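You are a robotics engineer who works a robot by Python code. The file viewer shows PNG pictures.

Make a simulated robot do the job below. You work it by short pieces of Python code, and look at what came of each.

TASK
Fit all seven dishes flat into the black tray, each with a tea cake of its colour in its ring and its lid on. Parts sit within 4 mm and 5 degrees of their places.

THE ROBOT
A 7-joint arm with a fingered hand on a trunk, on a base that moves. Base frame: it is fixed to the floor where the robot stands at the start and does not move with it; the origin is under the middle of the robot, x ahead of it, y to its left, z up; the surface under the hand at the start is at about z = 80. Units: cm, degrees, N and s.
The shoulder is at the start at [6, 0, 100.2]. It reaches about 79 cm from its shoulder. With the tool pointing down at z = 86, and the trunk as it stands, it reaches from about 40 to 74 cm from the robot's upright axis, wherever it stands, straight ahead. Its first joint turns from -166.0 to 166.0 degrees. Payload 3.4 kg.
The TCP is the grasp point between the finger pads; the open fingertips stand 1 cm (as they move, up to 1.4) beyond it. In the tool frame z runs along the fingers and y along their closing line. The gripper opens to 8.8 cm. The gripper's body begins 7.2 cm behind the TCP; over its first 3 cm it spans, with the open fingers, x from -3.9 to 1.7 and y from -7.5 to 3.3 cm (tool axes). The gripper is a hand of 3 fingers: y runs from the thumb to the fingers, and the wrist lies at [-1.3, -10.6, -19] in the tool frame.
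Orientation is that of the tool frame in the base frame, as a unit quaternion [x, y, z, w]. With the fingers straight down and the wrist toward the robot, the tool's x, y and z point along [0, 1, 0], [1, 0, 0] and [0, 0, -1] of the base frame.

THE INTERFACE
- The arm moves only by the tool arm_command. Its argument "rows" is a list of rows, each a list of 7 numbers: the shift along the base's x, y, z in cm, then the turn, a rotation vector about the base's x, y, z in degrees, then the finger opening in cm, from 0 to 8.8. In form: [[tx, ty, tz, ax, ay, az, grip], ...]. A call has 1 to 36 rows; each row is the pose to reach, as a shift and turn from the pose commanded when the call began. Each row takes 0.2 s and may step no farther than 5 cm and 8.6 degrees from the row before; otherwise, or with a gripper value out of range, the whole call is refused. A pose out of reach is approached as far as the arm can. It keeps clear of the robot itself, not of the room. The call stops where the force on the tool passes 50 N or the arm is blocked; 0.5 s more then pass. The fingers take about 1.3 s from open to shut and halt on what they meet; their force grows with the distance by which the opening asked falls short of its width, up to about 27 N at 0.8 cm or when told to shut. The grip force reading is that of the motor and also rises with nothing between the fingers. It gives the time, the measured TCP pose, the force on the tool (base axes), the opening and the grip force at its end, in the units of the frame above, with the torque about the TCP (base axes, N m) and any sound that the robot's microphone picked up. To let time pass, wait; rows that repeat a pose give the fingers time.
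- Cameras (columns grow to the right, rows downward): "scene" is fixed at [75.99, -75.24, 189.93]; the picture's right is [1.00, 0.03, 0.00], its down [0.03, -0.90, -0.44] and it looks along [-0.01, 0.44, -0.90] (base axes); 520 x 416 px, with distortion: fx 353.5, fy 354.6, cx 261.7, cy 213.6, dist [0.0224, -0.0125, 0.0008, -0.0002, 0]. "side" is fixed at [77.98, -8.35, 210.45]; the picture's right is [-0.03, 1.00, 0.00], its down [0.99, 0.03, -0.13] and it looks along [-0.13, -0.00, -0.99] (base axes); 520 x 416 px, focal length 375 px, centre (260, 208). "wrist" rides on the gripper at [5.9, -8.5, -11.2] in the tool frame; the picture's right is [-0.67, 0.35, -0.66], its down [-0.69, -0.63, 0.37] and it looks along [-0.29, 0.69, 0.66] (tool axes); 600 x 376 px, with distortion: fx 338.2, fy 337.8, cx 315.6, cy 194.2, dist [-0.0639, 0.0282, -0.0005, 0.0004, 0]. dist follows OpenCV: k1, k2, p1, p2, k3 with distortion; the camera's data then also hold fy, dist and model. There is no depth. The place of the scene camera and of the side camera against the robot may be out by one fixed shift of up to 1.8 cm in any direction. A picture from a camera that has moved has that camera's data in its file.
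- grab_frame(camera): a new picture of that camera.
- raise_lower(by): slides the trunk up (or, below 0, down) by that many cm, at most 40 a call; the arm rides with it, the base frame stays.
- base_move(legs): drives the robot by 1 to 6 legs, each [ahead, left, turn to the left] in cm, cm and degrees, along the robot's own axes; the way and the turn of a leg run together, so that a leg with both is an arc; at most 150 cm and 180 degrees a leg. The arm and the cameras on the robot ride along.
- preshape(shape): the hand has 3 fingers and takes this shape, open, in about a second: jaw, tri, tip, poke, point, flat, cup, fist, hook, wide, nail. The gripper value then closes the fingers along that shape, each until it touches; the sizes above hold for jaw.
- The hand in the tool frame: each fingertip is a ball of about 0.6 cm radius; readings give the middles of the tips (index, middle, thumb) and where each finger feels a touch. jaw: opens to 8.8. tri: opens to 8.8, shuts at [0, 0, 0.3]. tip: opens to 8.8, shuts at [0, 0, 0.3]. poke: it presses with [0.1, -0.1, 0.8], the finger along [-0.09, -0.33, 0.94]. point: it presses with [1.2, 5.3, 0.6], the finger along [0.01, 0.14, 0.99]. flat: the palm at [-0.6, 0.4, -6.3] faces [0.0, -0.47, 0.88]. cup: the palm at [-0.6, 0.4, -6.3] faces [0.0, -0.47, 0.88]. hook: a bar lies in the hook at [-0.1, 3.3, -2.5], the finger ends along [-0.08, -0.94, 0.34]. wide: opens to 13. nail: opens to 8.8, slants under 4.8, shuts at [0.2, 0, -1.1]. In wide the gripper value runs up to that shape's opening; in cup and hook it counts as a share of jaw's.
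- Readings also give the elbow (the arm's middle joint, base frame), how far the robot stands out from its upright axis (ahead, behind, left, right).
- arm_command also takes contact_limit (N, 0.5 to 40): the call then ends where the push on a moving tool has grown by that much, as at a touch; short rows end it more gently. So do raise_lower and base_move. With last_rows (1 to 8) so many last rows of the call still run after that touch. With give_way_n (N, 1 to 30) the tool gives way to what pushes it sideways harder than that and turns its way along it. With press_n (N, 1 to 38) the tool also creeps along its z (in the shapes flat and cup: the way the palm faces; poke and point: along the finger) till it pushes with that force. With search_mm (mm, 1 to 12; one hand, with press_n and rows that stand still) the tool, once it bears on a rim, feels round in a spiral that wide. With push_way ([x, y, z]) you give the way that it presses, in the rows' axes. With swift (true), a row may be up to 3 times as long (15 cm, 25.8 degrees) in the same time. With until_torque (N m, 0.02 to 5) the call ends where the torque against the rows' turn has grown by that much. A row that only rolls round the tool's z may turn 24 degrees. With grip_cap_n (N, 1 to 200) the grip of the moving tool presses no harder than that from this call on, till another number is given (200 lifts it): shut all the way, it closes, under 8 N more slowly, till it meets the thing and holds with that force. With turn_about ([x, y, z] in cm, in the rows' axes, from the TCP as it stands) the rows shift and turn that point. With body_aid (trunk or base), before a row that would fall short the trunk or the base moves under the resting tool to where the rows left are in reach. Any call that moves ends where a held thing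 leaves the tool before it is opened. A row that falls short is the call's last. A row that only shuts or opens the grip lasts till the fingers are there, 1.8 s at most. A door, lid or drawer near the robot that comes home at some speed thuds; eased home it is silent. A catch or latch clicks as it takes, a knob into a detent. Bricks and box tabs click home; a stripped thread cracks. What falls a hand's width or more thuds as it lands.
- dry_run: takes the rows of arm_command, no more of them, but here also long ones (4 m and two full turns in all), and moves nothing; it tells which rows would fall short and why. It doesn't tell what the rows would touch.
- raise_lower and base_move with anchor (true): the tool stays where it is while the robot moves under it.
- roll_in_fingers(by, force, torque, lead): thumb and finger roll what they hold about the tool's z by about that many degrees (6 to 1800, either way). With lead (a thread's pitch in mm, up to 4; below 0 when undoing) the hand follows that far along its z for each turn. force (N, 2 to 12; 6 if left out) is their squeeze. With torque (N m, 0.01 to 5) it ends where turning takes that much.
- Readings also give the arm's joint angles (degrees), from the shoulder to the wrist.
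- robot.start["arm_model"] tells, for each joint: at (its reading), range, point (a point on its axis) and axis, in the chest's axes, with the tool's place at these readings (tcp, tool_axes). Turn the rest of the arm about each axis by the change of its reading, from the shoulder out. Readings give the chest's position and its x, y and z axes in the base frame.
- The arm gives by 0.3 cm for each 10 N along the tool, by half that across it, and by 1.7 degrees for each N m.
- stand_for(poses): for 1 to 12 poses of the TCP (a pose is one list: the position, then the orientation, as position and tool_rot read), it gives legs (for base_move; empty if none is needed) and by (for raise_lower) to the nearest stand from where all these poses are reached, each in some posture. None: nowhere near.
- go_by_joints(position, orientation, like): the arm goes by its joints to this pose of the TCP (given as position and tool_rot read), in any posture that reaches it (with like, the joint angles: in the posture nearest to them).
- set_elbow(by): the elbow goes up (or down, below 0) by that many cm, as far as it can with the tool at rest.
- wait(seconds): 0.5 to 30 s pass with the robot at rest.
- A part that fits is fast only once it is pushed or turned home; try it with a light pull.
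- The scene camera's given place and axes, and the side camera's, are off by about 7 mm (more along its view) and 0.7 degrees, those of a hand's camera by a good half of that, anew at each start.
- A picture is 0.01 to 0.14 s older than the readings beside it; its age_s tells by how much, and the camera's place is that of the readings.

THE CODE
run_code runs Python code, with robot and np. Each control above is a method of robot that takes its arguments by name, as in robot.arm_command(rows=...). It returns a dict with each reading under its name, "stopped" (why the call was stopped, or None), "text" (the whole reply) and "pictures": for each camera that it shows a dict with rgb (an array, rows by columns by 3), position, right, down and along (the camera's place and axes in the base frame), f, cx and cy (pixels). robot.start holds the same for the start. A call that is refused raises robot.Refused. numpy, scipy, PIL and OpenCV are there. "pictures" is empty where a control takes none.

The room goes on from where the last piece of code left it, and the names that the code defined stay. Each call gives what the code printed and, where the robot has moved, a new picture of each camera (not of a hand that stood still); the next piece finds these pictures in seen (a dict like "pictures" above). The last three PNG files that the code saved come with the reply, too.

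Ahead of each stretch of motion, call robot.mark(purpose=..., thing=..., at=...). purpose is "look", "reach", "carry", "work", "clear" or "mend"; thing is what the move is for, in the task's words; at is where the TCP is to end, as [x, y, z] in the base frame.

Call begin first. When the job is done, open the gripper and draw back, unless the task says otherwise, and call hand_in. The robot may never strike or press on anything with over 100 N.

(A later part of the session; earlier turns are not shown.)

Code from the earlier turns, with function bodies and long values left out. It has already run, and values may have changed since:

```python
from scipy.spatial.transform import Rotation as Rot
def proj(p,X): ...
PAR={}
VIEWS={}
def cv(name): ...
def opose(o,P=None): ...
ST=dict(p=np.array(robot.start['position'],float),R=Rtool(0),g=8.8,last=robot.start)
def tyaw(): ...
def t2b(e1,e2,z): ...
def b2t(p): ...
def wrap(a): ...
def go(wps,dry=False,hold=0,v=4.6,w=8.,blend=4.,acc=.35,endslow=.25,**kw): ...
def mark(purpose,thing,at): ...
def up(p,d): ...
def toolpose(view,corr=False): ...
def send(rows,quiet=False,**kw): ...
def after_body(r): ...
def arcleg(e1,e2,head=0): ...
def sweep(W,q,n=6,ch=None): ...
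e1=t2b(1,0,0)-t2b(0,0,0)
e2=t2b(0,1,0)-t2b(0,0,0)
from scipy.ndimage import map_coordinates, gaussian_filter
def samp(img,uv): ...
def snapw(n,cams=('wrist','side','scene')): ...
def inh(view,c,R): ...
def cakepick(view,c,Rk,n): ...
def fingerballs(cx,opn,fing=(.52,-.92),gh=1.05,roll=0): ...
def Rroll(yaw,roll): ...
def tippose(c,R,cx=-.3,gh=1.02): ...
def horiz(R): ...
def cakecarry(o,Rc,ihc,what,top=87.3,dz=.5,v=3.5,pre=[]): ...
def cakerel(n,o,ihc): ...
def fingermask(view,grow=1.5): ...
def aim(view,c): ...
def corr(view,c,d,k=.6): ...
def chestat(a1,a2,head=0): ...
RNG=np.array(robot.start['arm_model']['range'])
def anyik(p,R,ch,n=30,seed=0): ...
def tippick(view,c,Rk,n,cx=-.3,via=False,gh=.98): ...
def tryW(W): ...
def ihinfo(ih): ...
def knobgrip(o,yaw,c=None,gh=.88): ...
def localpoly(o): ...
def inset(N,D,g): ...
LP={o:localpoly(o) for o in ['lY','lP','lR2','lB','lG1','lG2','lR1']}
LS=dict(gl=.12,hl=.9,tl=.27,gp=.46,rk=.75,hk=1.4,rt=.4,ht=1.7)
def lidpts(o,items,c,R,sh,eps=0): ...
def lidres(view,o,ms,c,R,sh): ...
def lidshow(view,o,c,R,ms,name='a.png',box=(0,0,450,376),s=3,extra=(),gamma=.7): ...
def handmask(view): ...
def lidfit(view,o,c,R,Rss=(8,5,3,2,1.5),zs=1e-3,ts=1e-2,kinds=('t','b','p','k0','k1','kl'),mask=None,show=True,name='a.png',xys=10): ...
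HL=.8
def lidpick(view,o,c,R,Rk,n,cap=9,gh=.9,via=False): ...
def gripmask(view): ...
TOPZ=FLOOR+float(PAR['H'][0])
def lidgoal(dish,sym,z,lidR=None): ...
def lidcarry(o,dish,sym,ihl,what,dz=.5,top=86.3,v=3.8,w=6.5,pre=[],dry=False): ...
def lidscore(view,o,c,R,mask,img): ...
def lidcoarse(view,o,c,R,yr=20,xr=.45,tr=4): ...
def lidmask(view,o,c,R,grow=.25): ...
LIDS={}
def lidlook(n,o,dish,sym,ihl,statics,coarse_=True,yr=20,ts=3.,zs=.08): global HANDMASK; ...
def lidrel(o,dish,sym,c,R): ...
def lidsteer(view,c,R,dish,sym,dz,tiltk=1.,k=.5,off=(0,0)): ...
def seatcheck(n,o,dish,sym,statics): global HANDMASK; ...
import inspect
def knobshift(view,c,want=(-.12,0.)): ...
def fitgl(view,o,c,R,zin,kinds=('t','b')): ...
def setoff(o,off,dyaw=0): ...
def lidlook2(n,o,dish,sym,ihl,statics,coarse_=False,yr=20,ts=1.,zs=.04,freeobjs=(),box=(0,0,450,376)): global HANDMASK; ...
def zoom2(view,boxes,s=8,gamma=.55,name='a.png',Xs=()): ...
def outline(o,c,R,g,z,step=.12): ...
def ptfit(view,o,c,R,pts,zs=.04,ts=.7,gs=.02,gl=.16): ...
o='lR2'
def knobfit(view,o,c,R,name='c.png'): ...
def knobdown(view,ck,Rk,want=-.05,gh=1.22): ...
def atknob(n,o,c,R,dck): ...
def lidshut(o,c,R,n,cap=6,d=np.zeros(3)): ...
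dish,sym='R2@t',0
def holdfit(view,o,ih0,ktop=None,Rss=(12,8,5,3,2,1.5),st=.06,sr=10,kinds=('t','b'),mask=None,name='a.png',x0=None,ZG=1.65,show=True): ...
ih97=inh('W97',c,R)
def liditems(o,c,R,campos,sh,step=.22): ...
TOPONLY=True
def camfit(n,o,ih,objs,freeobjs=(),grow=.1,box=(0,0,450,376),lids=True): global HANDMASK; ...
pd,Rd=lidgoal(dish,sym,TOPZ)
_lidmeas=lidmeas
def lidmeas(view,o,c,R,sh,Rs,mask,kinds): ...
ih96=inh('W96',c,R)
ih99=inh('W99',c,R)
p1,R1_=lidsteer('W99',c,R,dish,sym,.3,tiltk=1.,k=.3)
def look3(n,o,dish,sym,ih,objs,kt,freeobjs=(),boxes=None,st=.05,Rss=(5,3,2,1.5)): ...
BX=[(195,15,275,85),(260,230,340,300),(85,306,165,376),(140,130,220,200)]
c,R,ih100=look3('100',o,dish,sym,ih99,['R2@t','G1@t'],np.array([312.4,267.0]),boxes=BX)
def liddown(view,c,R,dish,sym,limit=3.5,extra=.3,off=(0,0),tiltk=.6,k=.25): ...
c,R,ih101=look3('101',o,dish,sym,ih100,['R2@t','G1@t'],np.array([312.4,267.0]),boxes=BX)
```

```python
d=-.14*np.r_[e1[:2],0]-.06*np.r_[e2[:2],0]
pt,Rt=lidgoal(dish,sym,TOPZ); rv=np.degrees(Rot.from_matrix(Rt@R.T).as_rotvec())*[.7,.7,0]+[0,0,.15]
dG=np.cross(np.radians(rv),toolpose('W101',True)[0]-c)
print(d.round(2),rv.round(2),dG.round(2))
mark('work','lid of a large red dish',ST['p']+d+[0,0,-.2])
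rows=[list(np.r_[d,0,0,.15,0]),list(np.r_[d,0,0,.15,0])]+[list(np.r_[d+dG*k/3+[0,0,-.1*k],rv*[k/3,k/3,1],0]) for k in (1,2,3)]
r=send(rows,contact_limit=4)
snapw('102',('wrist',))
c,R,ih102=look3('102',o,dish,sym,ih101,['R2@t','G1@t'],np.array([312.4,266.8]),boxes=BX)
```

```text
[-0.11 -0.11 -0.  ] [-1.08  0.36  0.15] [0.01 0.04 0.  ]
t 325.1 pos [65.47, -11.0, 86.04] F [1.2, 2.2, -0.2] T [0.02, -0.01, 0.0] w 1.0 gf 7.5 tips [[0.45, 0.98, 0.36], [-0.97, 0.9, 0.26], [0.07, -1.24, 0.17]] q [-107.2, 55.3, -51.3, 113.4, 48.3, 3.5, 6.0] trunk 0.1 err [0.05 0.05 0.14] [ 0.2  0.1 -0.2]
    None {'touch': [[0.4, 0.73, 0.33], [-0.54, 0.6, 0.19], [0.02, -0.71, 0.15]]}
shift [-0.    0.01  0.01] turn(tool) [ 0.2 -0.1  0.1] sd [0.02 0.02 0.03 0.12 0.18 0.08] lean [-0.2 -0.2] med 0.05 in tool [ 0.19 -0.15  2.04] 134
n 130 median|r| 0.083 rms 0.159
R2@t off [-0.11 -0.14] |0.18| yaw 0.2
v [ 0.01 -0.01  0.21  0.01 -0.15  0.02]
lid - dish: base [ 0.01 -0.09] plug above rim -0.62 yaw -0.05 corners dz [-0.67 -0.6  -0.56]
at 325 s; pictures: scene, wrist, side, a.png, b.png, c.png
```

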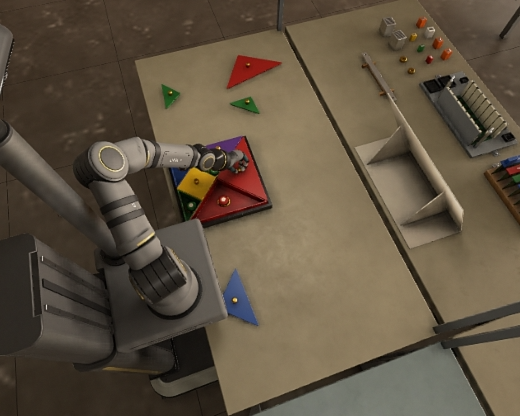

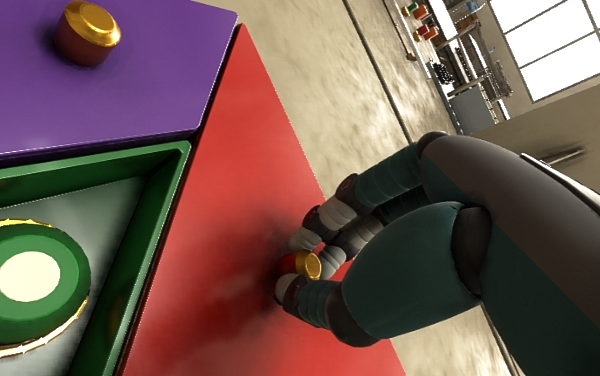

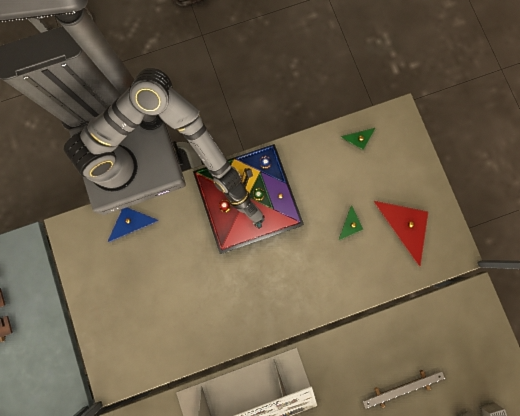

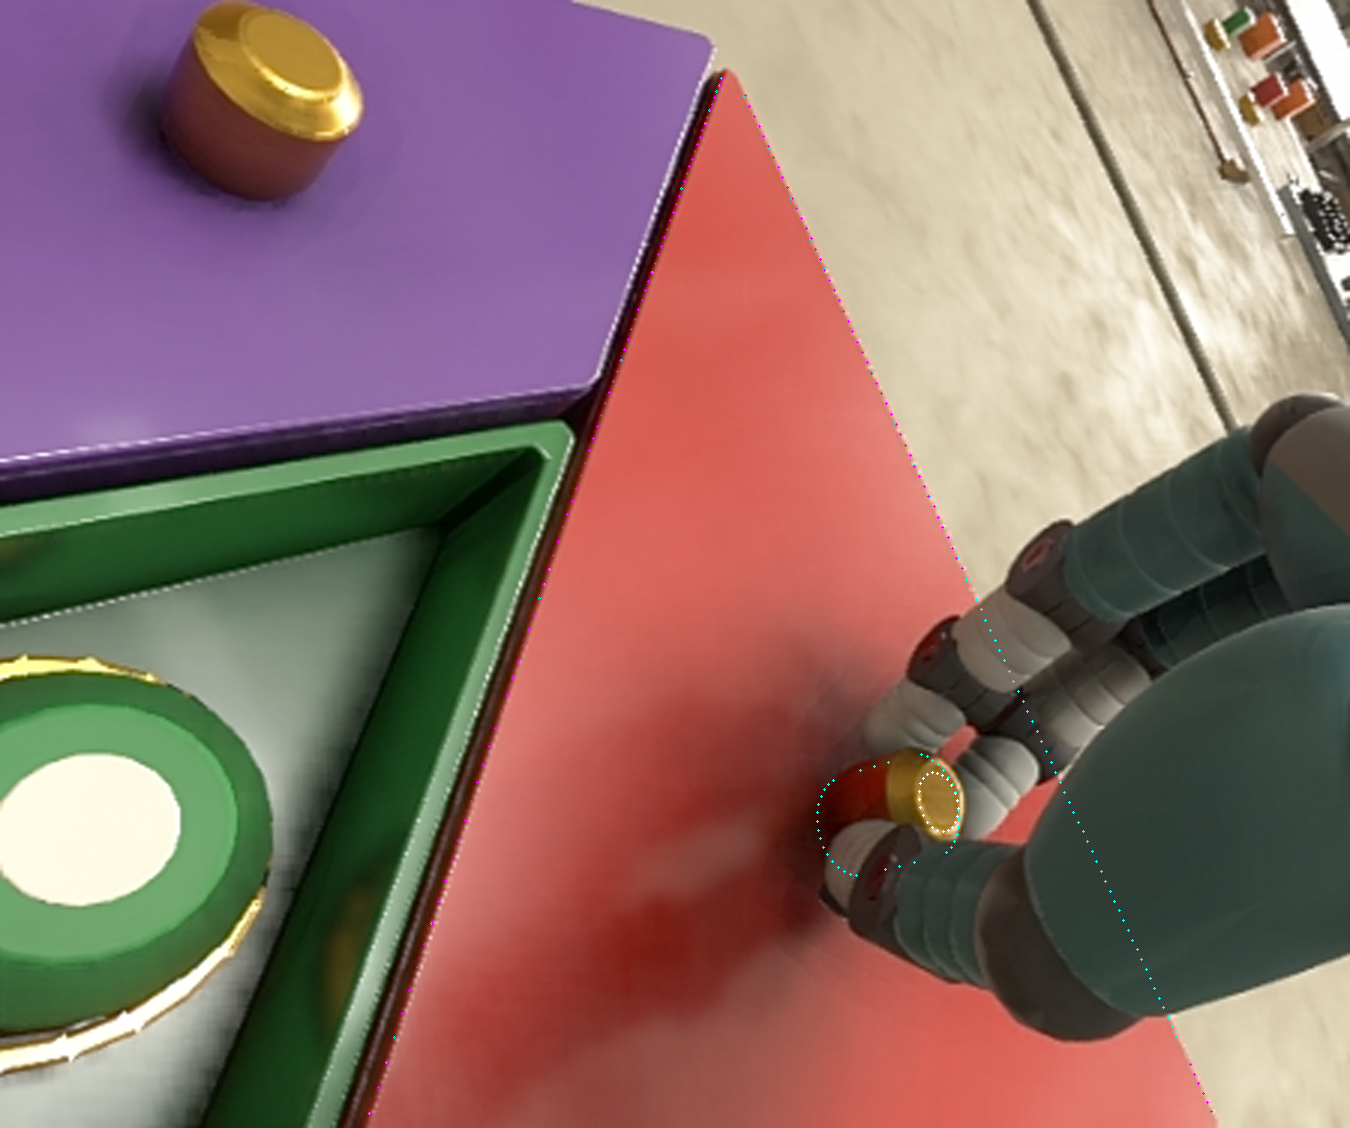

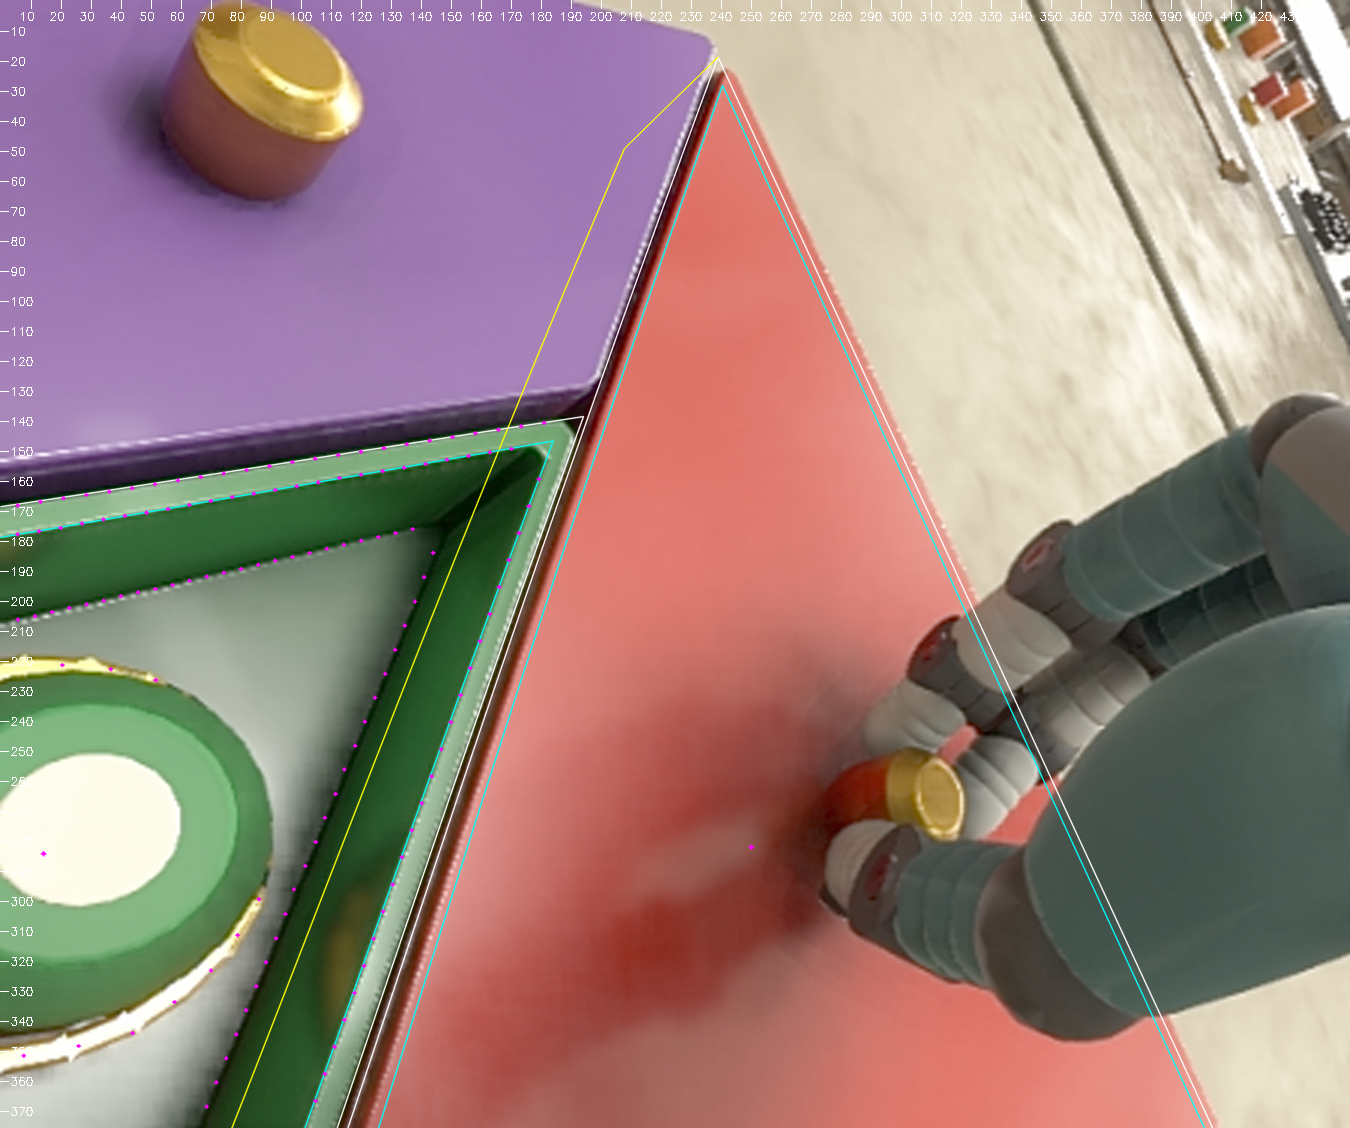

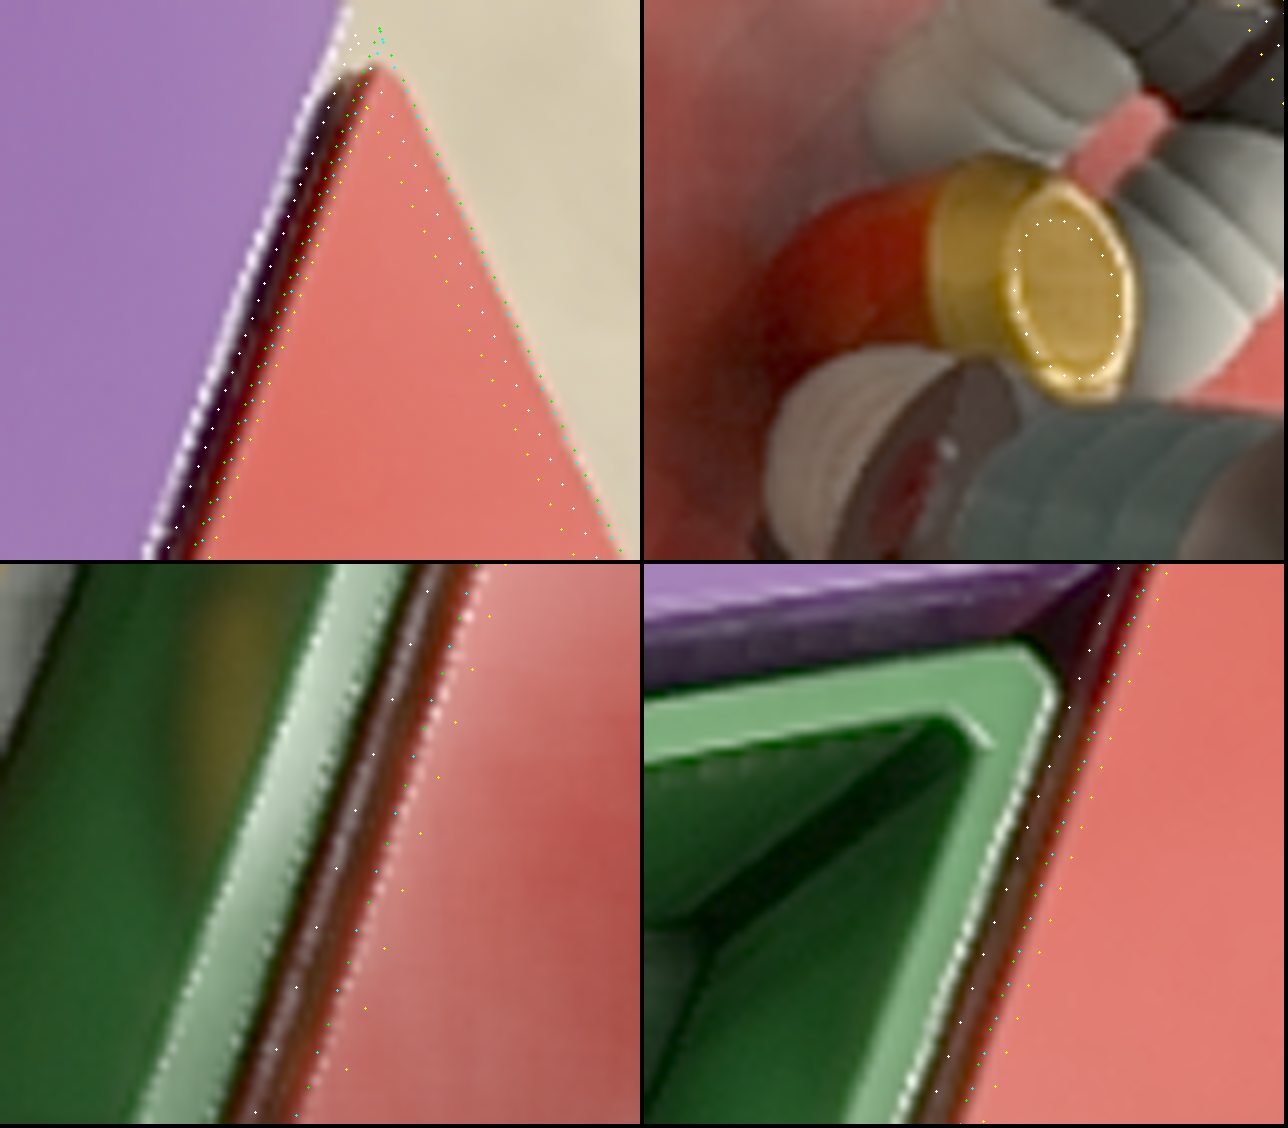

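```python
LIDS['lR2']=(c.copy(),R.copy())
mark('clear','lid of a large red dish',up(ST['p'],4))
r=send([[0,0,0,0,0,0,2.6]]); snapw('103',('wrist',))
tp,tR=toolpose('W103'); 
c,R,ih103=look3('103',o,dish,sym,ih102,['R2@t','G1@t'],None,boxes=BX,st=.1)
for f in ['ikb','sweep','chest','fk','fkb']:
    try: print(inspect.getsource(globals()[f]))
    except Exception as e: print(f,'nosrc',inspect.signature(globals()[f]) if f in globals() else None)
print(RNG); print(robot.start['arm_model'])
```

```text
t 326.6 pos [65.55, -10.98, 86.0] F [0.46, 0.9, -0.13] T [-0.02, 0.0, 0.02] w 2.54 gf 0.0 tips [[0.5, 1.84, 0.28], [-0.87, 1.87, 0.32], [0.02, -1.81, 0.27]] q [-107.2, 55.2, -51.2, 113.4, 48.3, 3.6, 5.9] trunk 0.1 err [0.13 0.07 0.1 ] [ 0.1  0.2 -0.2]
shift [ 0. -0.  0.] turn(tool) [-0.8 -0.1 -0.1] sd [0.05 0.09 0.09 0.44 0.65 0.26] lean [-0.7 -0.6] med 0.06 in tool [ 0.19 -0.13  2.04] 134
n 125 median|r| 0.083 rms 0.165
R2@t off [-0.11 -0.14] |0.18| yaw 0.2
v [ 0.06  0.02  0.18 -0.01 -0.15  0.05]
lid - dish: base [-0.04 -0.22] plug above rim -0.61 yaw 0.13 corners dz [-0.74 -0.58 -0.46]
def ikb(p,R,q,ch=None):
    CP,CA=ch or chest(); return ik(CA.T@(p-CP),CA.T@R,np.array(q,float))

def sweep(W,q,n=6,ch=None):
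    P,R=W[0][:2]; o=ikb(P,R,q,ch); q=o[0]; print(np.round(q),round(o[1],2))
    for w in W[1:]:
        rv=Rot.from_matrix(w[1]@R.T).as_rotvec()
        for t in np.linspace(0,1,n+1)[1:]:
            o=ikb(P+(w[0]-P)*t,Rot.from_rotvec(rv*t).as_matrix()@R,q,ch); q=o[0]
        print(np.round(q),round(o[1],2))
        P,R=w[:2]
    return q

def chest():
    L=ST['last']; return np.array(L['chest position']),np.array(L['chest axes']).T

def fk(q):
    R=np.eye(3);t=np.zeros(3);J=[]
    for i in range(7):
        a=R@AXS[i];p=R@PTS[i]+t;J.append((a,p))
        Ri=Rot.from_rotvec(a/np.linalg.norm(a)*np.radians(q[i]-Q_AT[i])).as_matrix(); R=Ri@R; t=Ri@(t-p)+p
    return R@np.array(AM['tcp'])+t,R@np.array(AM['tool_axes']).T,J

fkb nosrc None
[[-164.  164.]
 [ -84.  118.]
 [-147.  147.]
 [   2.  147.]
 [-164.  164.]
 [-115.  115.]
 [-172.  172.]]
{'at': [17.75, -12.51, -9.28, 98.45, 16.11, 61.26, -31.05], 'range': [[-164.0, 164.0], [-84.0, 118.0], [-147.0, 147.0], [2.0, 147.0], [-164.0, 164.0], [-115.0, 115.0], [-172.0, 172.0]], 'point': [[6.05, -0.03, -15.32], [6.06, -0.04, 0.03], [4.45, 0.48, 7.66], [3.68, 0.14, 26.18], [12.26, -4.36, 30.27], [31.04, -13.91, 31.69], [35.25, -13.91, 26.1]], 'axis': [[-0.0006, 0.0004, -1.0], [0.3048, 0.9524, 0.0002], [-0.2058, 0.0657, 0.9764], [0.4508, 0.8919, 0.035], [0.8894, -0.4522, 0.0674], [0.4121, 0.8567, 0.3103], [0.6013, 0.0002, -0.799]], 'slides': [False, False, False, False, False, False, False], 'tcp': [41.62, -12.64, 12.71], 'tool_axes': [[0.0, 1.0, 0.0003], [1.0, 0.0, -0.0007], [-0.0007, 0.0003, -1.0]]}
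at 327 s; pictures: scene, wrist, side, a.png, b.png, c.png
```

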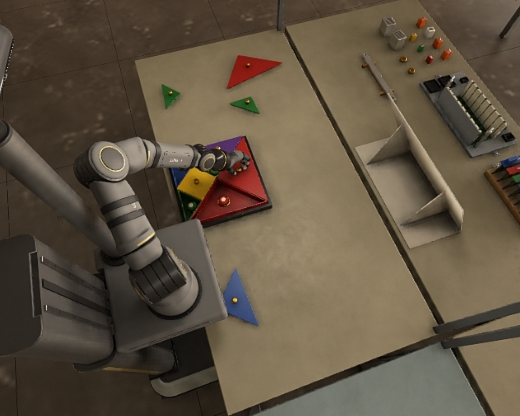

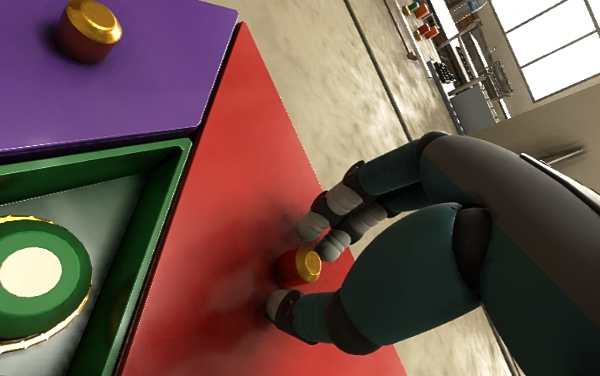

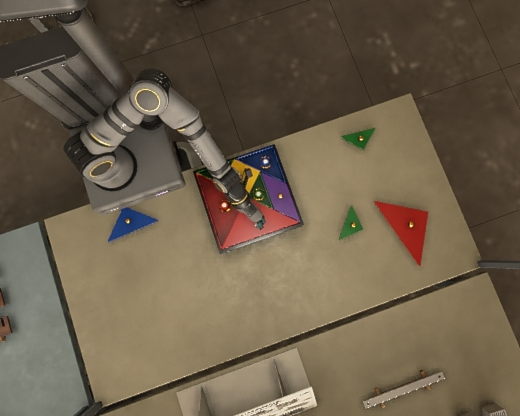

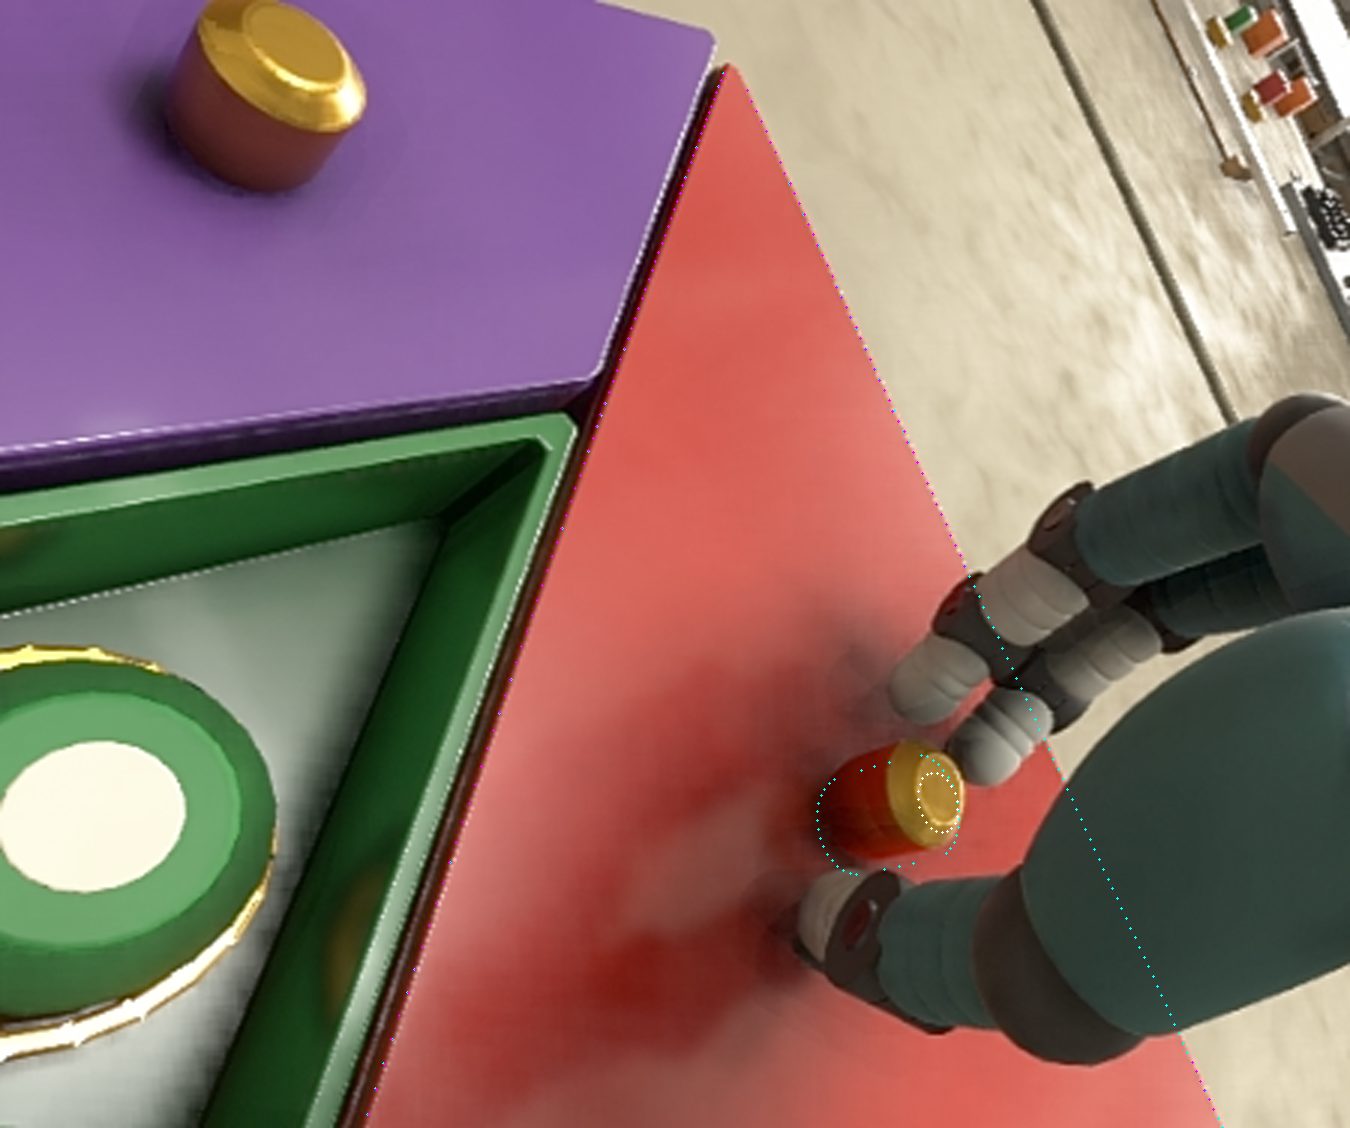

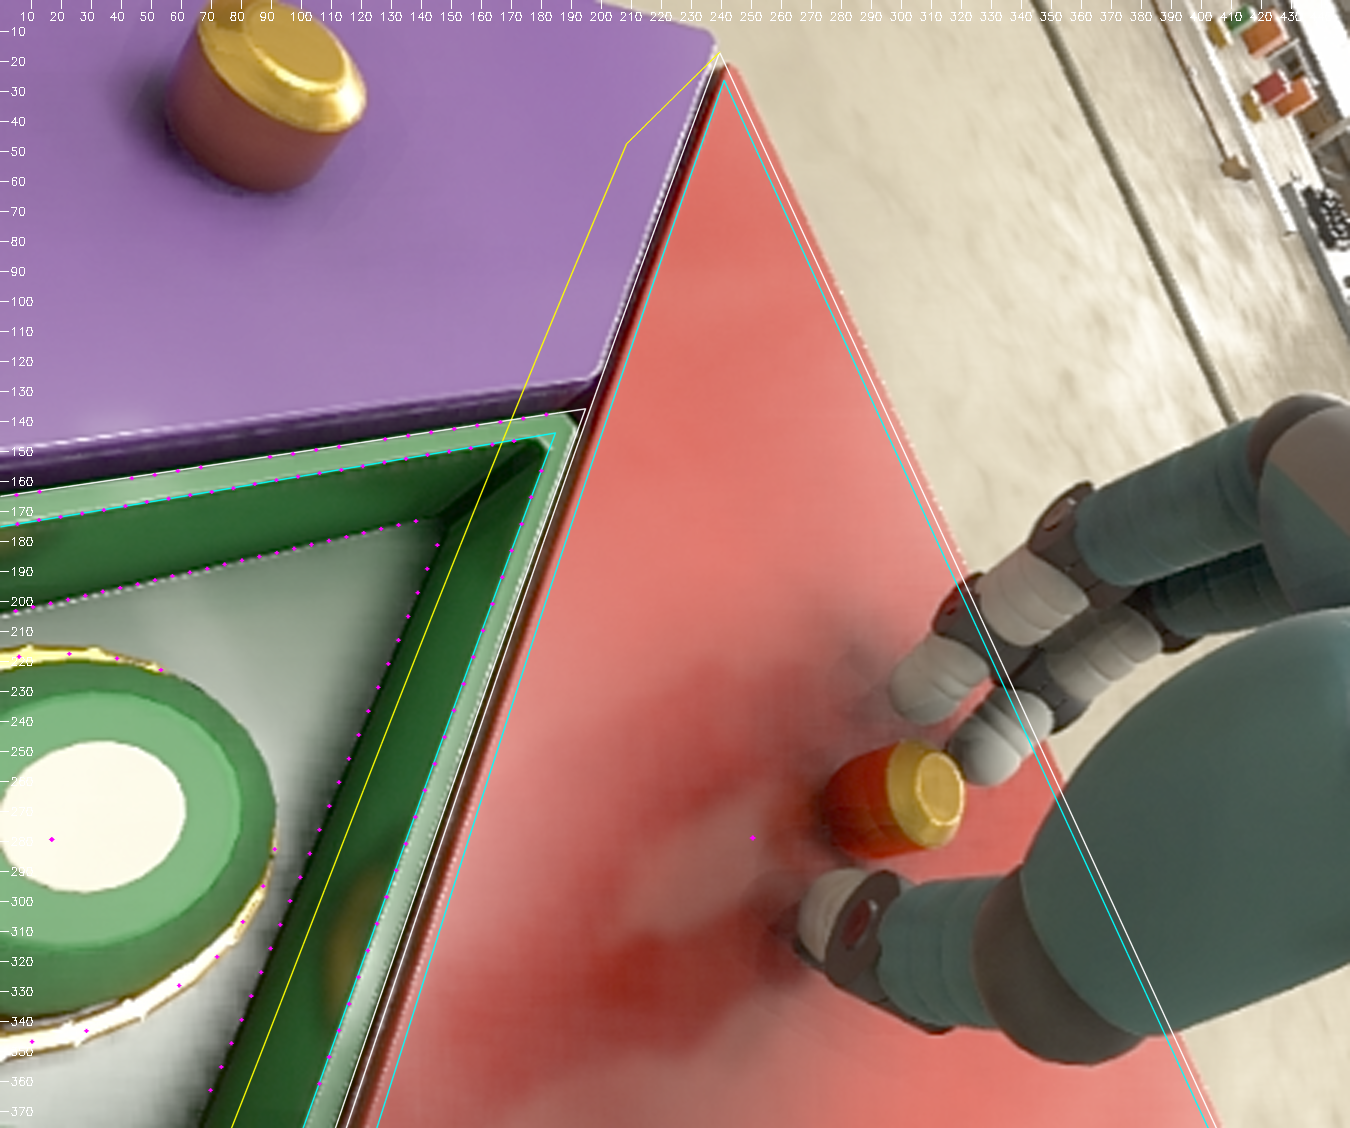

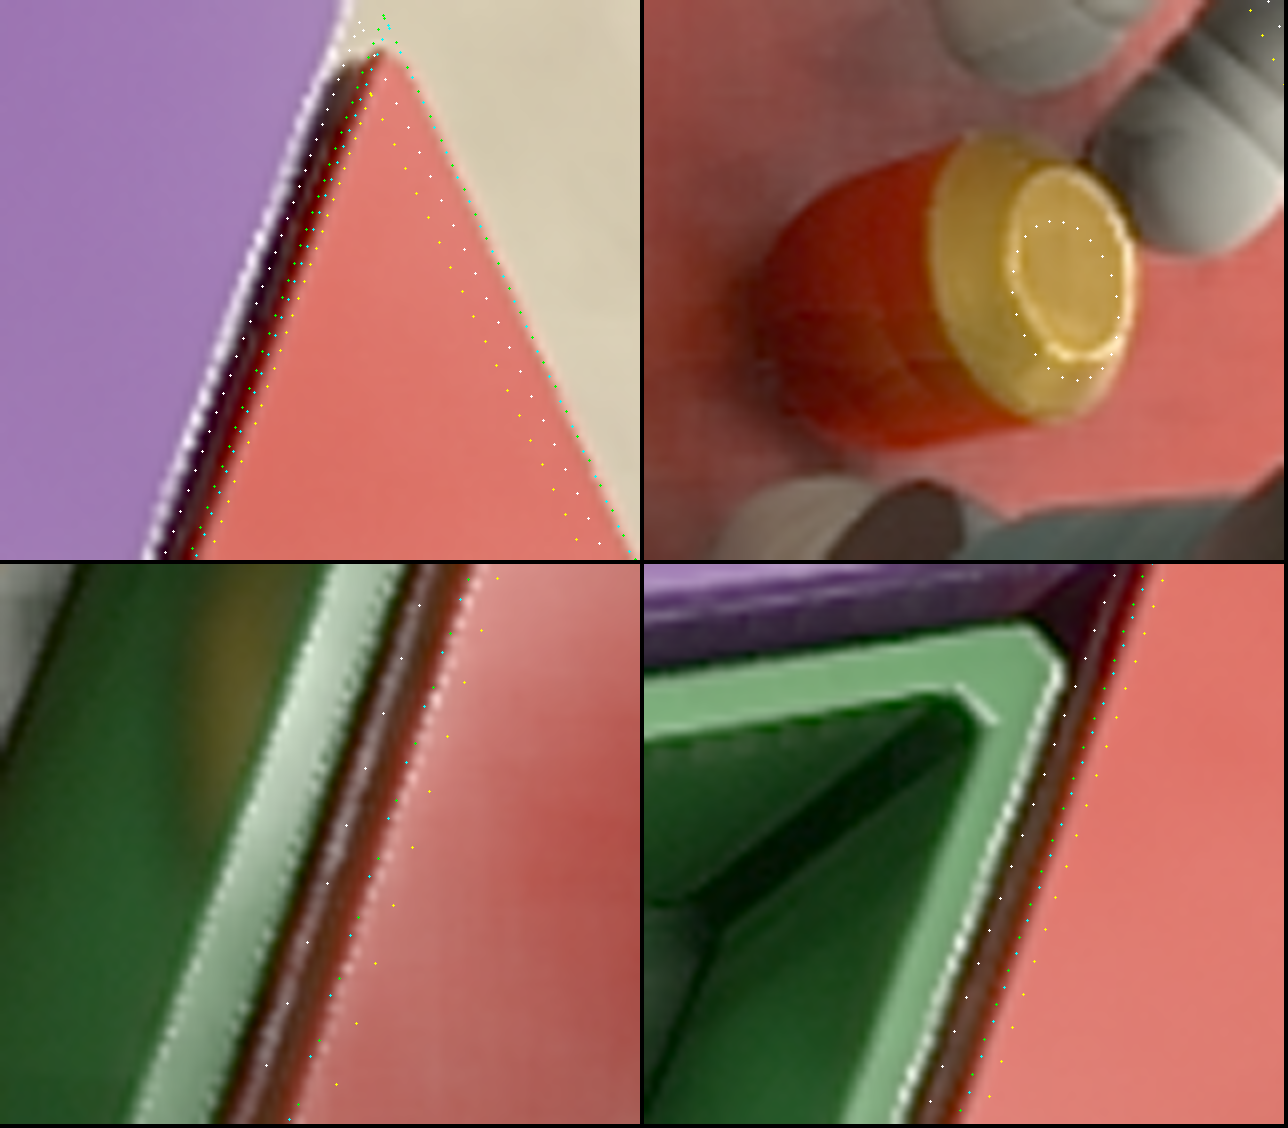

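```python
LIDS['lR2']=lidgoal('R2@t',0,TOPZ-.57)
SH=np.array([6.05,0,0]); 
def wristd(a1,a2,x,y,z,yaw,head=0):
    CP,CA=chestat(a1,a2,head); R=Rroll(yaw,0); w=t2b(x,y,z)+R@np.array([-1.3,-10.6,-19]); s=CP+CA@SH
    return np.linalg.norm(w-s)
# check with known cases
print('known',wristd(-26.7,-36.8,-7.7,.3,86,65),'q4=133',wristd(-26.7,-36.8,36.2,-35,82.1,-15),'q4=82',wristd(-26.7,-36.8,15.4,-56.8,82.2,-73),'q4=120')
JOBS={'B':((-5.9,-41.1),(-9.9,9.9),-49.7),'G1>Se':((-7.2,44.5),(-11,-7),4.5),'G1>Si':((-7.2,44.5),(0,4.1),-85.5),'G2>Se':((20.4,31.1),(-11,-7),-49.5),'G2>Si':((20.4,31.1),(0,4.1),-139.5),'R':((26.6,49.7),(0,-8.2),-14.1)}
def rng_(ys):
    out=[];s=None
    for y in ys:
        if s is None: s=p=y
        elif y-p>5: out.append((s,p)); s=p=y
        else: p=y
    if s is not None: out.append((s,p))
    return out
for st in [(-35,18),(-35,14),(-33,20),(-30,22),(-28,28),(-38,-5),(-42,-10),(-40,10)]:
    print(st)
    for k,(a,b,t) in JOBS.items():
        ys=[y for y in range(-180,180,5) if 25<wristd(*st,*a,82.1,y)<58 and 25<wristd(*st,*b,86.5,y+t)<58]
        print('   ',k,rng_(ys))
```

```text
known 29.348037539564015 q4=133 47.54281580299346 q4=82 34.8767855211664 q4=120
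(-35, 18)
    B [(-125, -80)]
    G1>Se [(-180, -110), (-20, 175)]
    G1>Si [(-180, 15), (90, 175)]
    G2>Se [(-110, -60), (35, 125)]
    G2>Si [(-110, 70)]
    R [(-20, 65)]
(-35, 14)
    B [(-140, -75)]
    G1>Se [(-180, -125), (0, 175)]
    G1>Si [(-180, 10), (105, 175)]
    G2>Se [(-95, -70), (55, 120)]
    G2>Si [(-95, 65)]
    R [(0, 55)]
(-33, 20)
    B [(-115, -90)]
    G1>Se [(-180, -115), (-30, 15), (75, 175)]
    G1>Si [(-180, 5), (90, 175)]
    G2>Se [(-130, -60), (25, 140)]
    G2>Si [(-130, 60)]
    R [(-40, 80)]
(-30, 22)
    B [(-110, -110)]
    G1>Se [(-180, -120), (-35, -5), (100, 175)]
    G1>Si [(-180, -10), (100, 175)]
    G2>Se [(-180, -65), (15, 175)]
    G2>Si [(-180, 45), (145, 175)]
    R [(-55, 100)]
(-28, 28)
    B []
    G1>Se [(-180, -40), (125, 175)]
    G1>Si [(-180, -40), (125, 175)]
    G2>Se [(-180, 175)]
    G2>Si [(-180, 50), (120, 175)]
    R [(-85, 120)]
(-38, -5)
    B [(-180, 10), (145, 175)]
    G1>Se [(80, 150)]
    G1>Si [(-35, 65), (125, 150)]
    G2>Se []
    G2>Si [(-20, 75)]
    R []
(-42, -10)
    B [(-180, 45), (115, 175)]
    G1>Se [(70, 115)]
    G1>Si [(0, 115)]
    G2>Se []
    G2>Si []
    R []
(-40, 10)
    B [(-145, -40)]
    G1>Se [(-180, -105), (10, 175)]
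    G1>Si [(-180, 50), (85, 175)]
    G2>Se [(-60, -55), (65, 90)]
    G2>Si [(-60, 90)]
    R []
at 327 s; pictures: none, as the robot has not moved
```

```python
def best(poses,a1s,a2s):
    out=[]
    for a1 in a1s:
        for a2 in a2s:
            d=[wristd(a1,a2,*p) for p in poses]; out.append((round(min(min(d)-26,57-max(d)),1),a1,a2,np.round(d).tolist()))
    out.sort(reverse=True); return out[:6]
C1=[(-5.9,-41.1,82.1,10),(-9.9,9.9,86.5,-40),(-7.2,44.5,82.1,60),(0,4.1,86.5,-25.5)]
C2=[(20.4,31.1,82.1,-35),(-11,-7,86.5,-84.5),(26.6,49.7,82.1,-62),(0,-8.2,86.5,-76)]
for b in best(C1,range(-50,-30,1),range(-16,12,1)): print(b)
for b in best(C2,range(-40,-25,1),range(16,37,1)): print(b)
q=ST['last']['joint angles']
def P_(x,y,z,yaw): return (t2b(x,y,z),Rroll(yaw,0))
ch=chestat(-45,-4)
print(anyik(*P_(-5.9,-41.1,82.1,10),ch)[:3]); 
```

```text
(np.float64(5.9), -50, -3, [51.0, 32.0, 51.0, 36.0])
(np.float64(5.7), -49, -4, [49.0, 32.0, 51.0, 35.0])
(np.float64(5.6), -47, -6, [47.0, 32.0, 51.0, 34.0])
(np.float64(5.6), -48, -5, [48.0, 32.0, 51.0, 35.0])
(np.float64(5.4), -46, -7, [45.0, 32.0, 52.0, 34.0])
(np.float64(5.4), -50, -4, [50.0, 32.0, 52.0, 36.0])
(np.float64(7.9), -28, 36, [35.0, 34.0, 49.0, 39.0])
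(np.float64(7.6), -27, 36, [34.0, 34.0, 48.0, 39.0])
(np.float64(7.3), -28, 35, [35.0, 33.0, 50.0, 38.0])
(np.float64(7.0), -27, 35, [34.0, 33.0, 49.0, 38.0])
(np.float64(7.0), -29, 36, [35.0, 34.0, 50.0, 40.0])
(np.float64(6.6), -26, 36, [33.0, 34.0, 47.0, 38.0])
[(60, [69, 58, 12, 83, 44, 37, -109]), (59, [64, 57, 6, 83, 52, 40, -113]), (58, [76, 60, 22, 83, 31, 34, -102])]
at 327 s; pictures: none, as the robot has not moved
```

```python
S1=(-42,-7); ch=chestat(*S1)
print([round(wristd(*S1,*p)) for p in C1])
bb=b2t(np.array(ST['last']['robot x, y, heading'][:2])); print(bb)
o='lG1'; pk,Rk=knobgrip(o,60); sh=t2b(*S1,0)-t2b(*bb,0); p0,R0=ST['p'].copy(),ST['R'].copy()
tgt=up(pk,7.6)-sh; dh=wrap(tyaw()-ST['last']['robot x, y, heading'][2]); print(b2t(tgt[:2]),dh)
W=[(np.r_[p0[:2],89.4],R0,2.8,1.5),(tgt,Rk,3.6)]
q=sweep([(p0,R0)]+[w[:2] for w in W],ST['last']['joint angles'])
q=sweep([(up(pk,7.6),Rk),(pk,Rk),(up(pk,7),Rk),P_(0,4.1,89,-25.5),P_(0,4.1,86,-25.5),P_(0,4.1,89,-25.5),P_(-5.9,-41.1,89,10),P_(-5.9,-41.1,82.1,10),P_(-4,-15,89,-15),P_(-9.9,9.9,89,-40),P_(-9.9,9.9,86,-40),P_(8.4,-8.9,89,-35)],q,ch=ch)
t=robot.dry_run(rows=go(W,dry=True))['text']; print(t)
leg=arcleg(*S1,0); print(leg)
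```

```text
[43, 29, 49, 30]
[-26.74416587 -36.74743626]
[ 7.95161874 14.80889594] -0.4219704478059043
[-108.   56.  -51.  113.   48.    4.    6.] 0.0
[-113.   53.  -58.  115.   47.    9.    6.] 0.0
[-71.  51. -17.  80.  38.  16. -29.] 0.0
[-71.  51. -17.  79.  38.  16. -29.] 0.0
[-66.  62.  -9.  75.  40.   8. -34.] 0.0
[-71.  52. -16.  79.  38.  16. -29.] 0.0
[-93.  50. -67. 132.  59.  12.  12.] 0.0
[-85.  49. -57. 131.  62.   5.   9.] 0.0
[-93.  50. -67. 132.  59.  12.  12.] 0.0
[ 29.  49. -42. 100. -96. -63.  56.] 0.0
[ 33.  59. -36.  96. -89. -60.  48.] 0.0
[-23.  15. -39. 144. -23. -20.  28.] 4.68
[-124.   62.  -74.  135.   41.   35.   63.] 0.0
[-120.   64.  -68.  133.   44.   31.   64.] 0.0
[-50.  42. -50. 119.  31.   6.  20.] 0.0
8 every row is in reach
every row is in reach
fingertips at the last pose, as now bent (base frame): [[60.0, 4.9, 89.5], [61.4, 4.7, 89.5], [59.9, 1.0, 89.5]]
[-15.15, 29.8, -0.42]
at 327 s; pictures: scene, wrist, side
```

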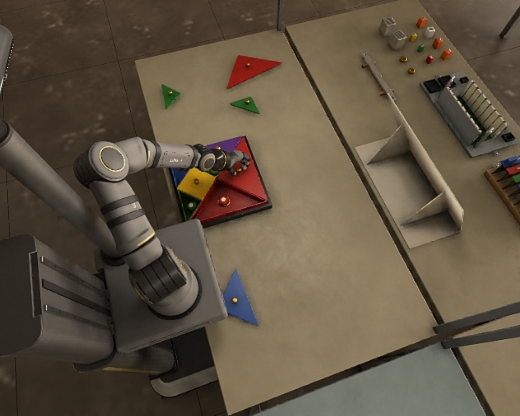

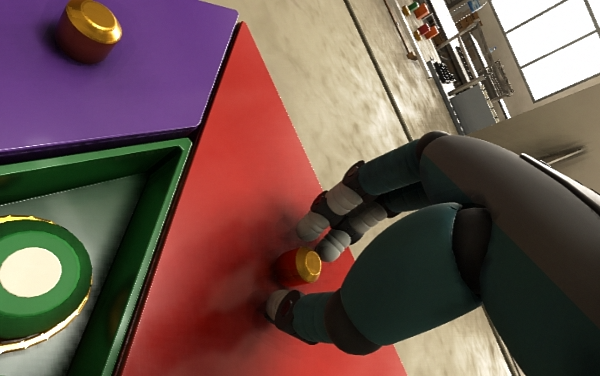

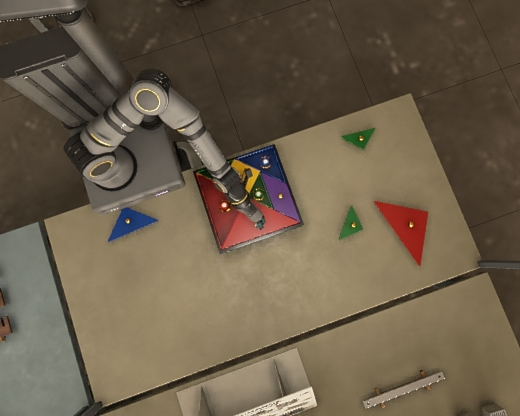

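```python
S1=(-45,-6); sh=t2b(*S1,0)-t2b(*bb,0); tgt=up(pk,7.6)-sh
W=[(np.r_[p0[:2],89.4],R0,2.8,1.5),(tgt,Rk,3.6)]
t=robot.dry_run(rows=go(W,dry=True))['text']; assert 'every row' in t
mark('reach','lid of a small green dish',pk)
r=go(W)
leg=arcleg(*S1,0); print(leg)
r=robot.base_move(legs=[leg]); after_body(r)
snapw('104')
c,R=opose(o); c,R,ms=lidfit('W104',o,c,R,Rss=(16,12,8,5,3,2,1.5),kinds=('t','k0','kl'))
```

```text
8 every row is in reach
t 328.7 pos [63.52, 2.89, 89.68] F [0.7, -0.4, 1.1] T [0.0, 0.02, 0.01] w 3.4 gf 0.0 tips [[0.61, 2.32, 0.26], [-0.8, 2.34, 0.25], [0.04, -2.42, 0.27]] q [-63.3, 51.6, -11.5, 77.4, 33.7, 16.7, -29.9] trunk 0.1 err [ 0.1 -0.2  0. ] [-0.  -0.1 -0. ]
[-18.14, 30.81, -0.42]
t 331.3 pos [35.48, 25.15, 89.69] F [0.1, 0.1, 0.1] T [-0.01, -0.01, -0.01] w 3.4 gf 0.0 tips [[0.61, 2.32, 0.26], [-0.8, 2.34, 0.25], [0.04, -2.42, 0.27]] q [-63.3, 51.7, -11.5, 77.3, 33.7, 16.6, -29.8] trunk 0.1 err [0. 0. 0.] [0. 0. 0.]
   base [18.29, -35.56, 21.5] tray axes [-45.1  -6. ] 0.4 stands out [42.1, 27.1, 54.8, 28.1] chest [18.21, -35.15, 111.61]
lid [-7.12 44.61] z 80.08 yaw -4.23 lean [0. 0.] med 0.23 in tool [0.11 0.21 9.59] rel yaw -63.81 {'t0': 37, 't1': 47, 't2': 24, 'k0': 15, 'kl': 6}
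at 331 s; pictures: scene, wrist, side, a.png
```

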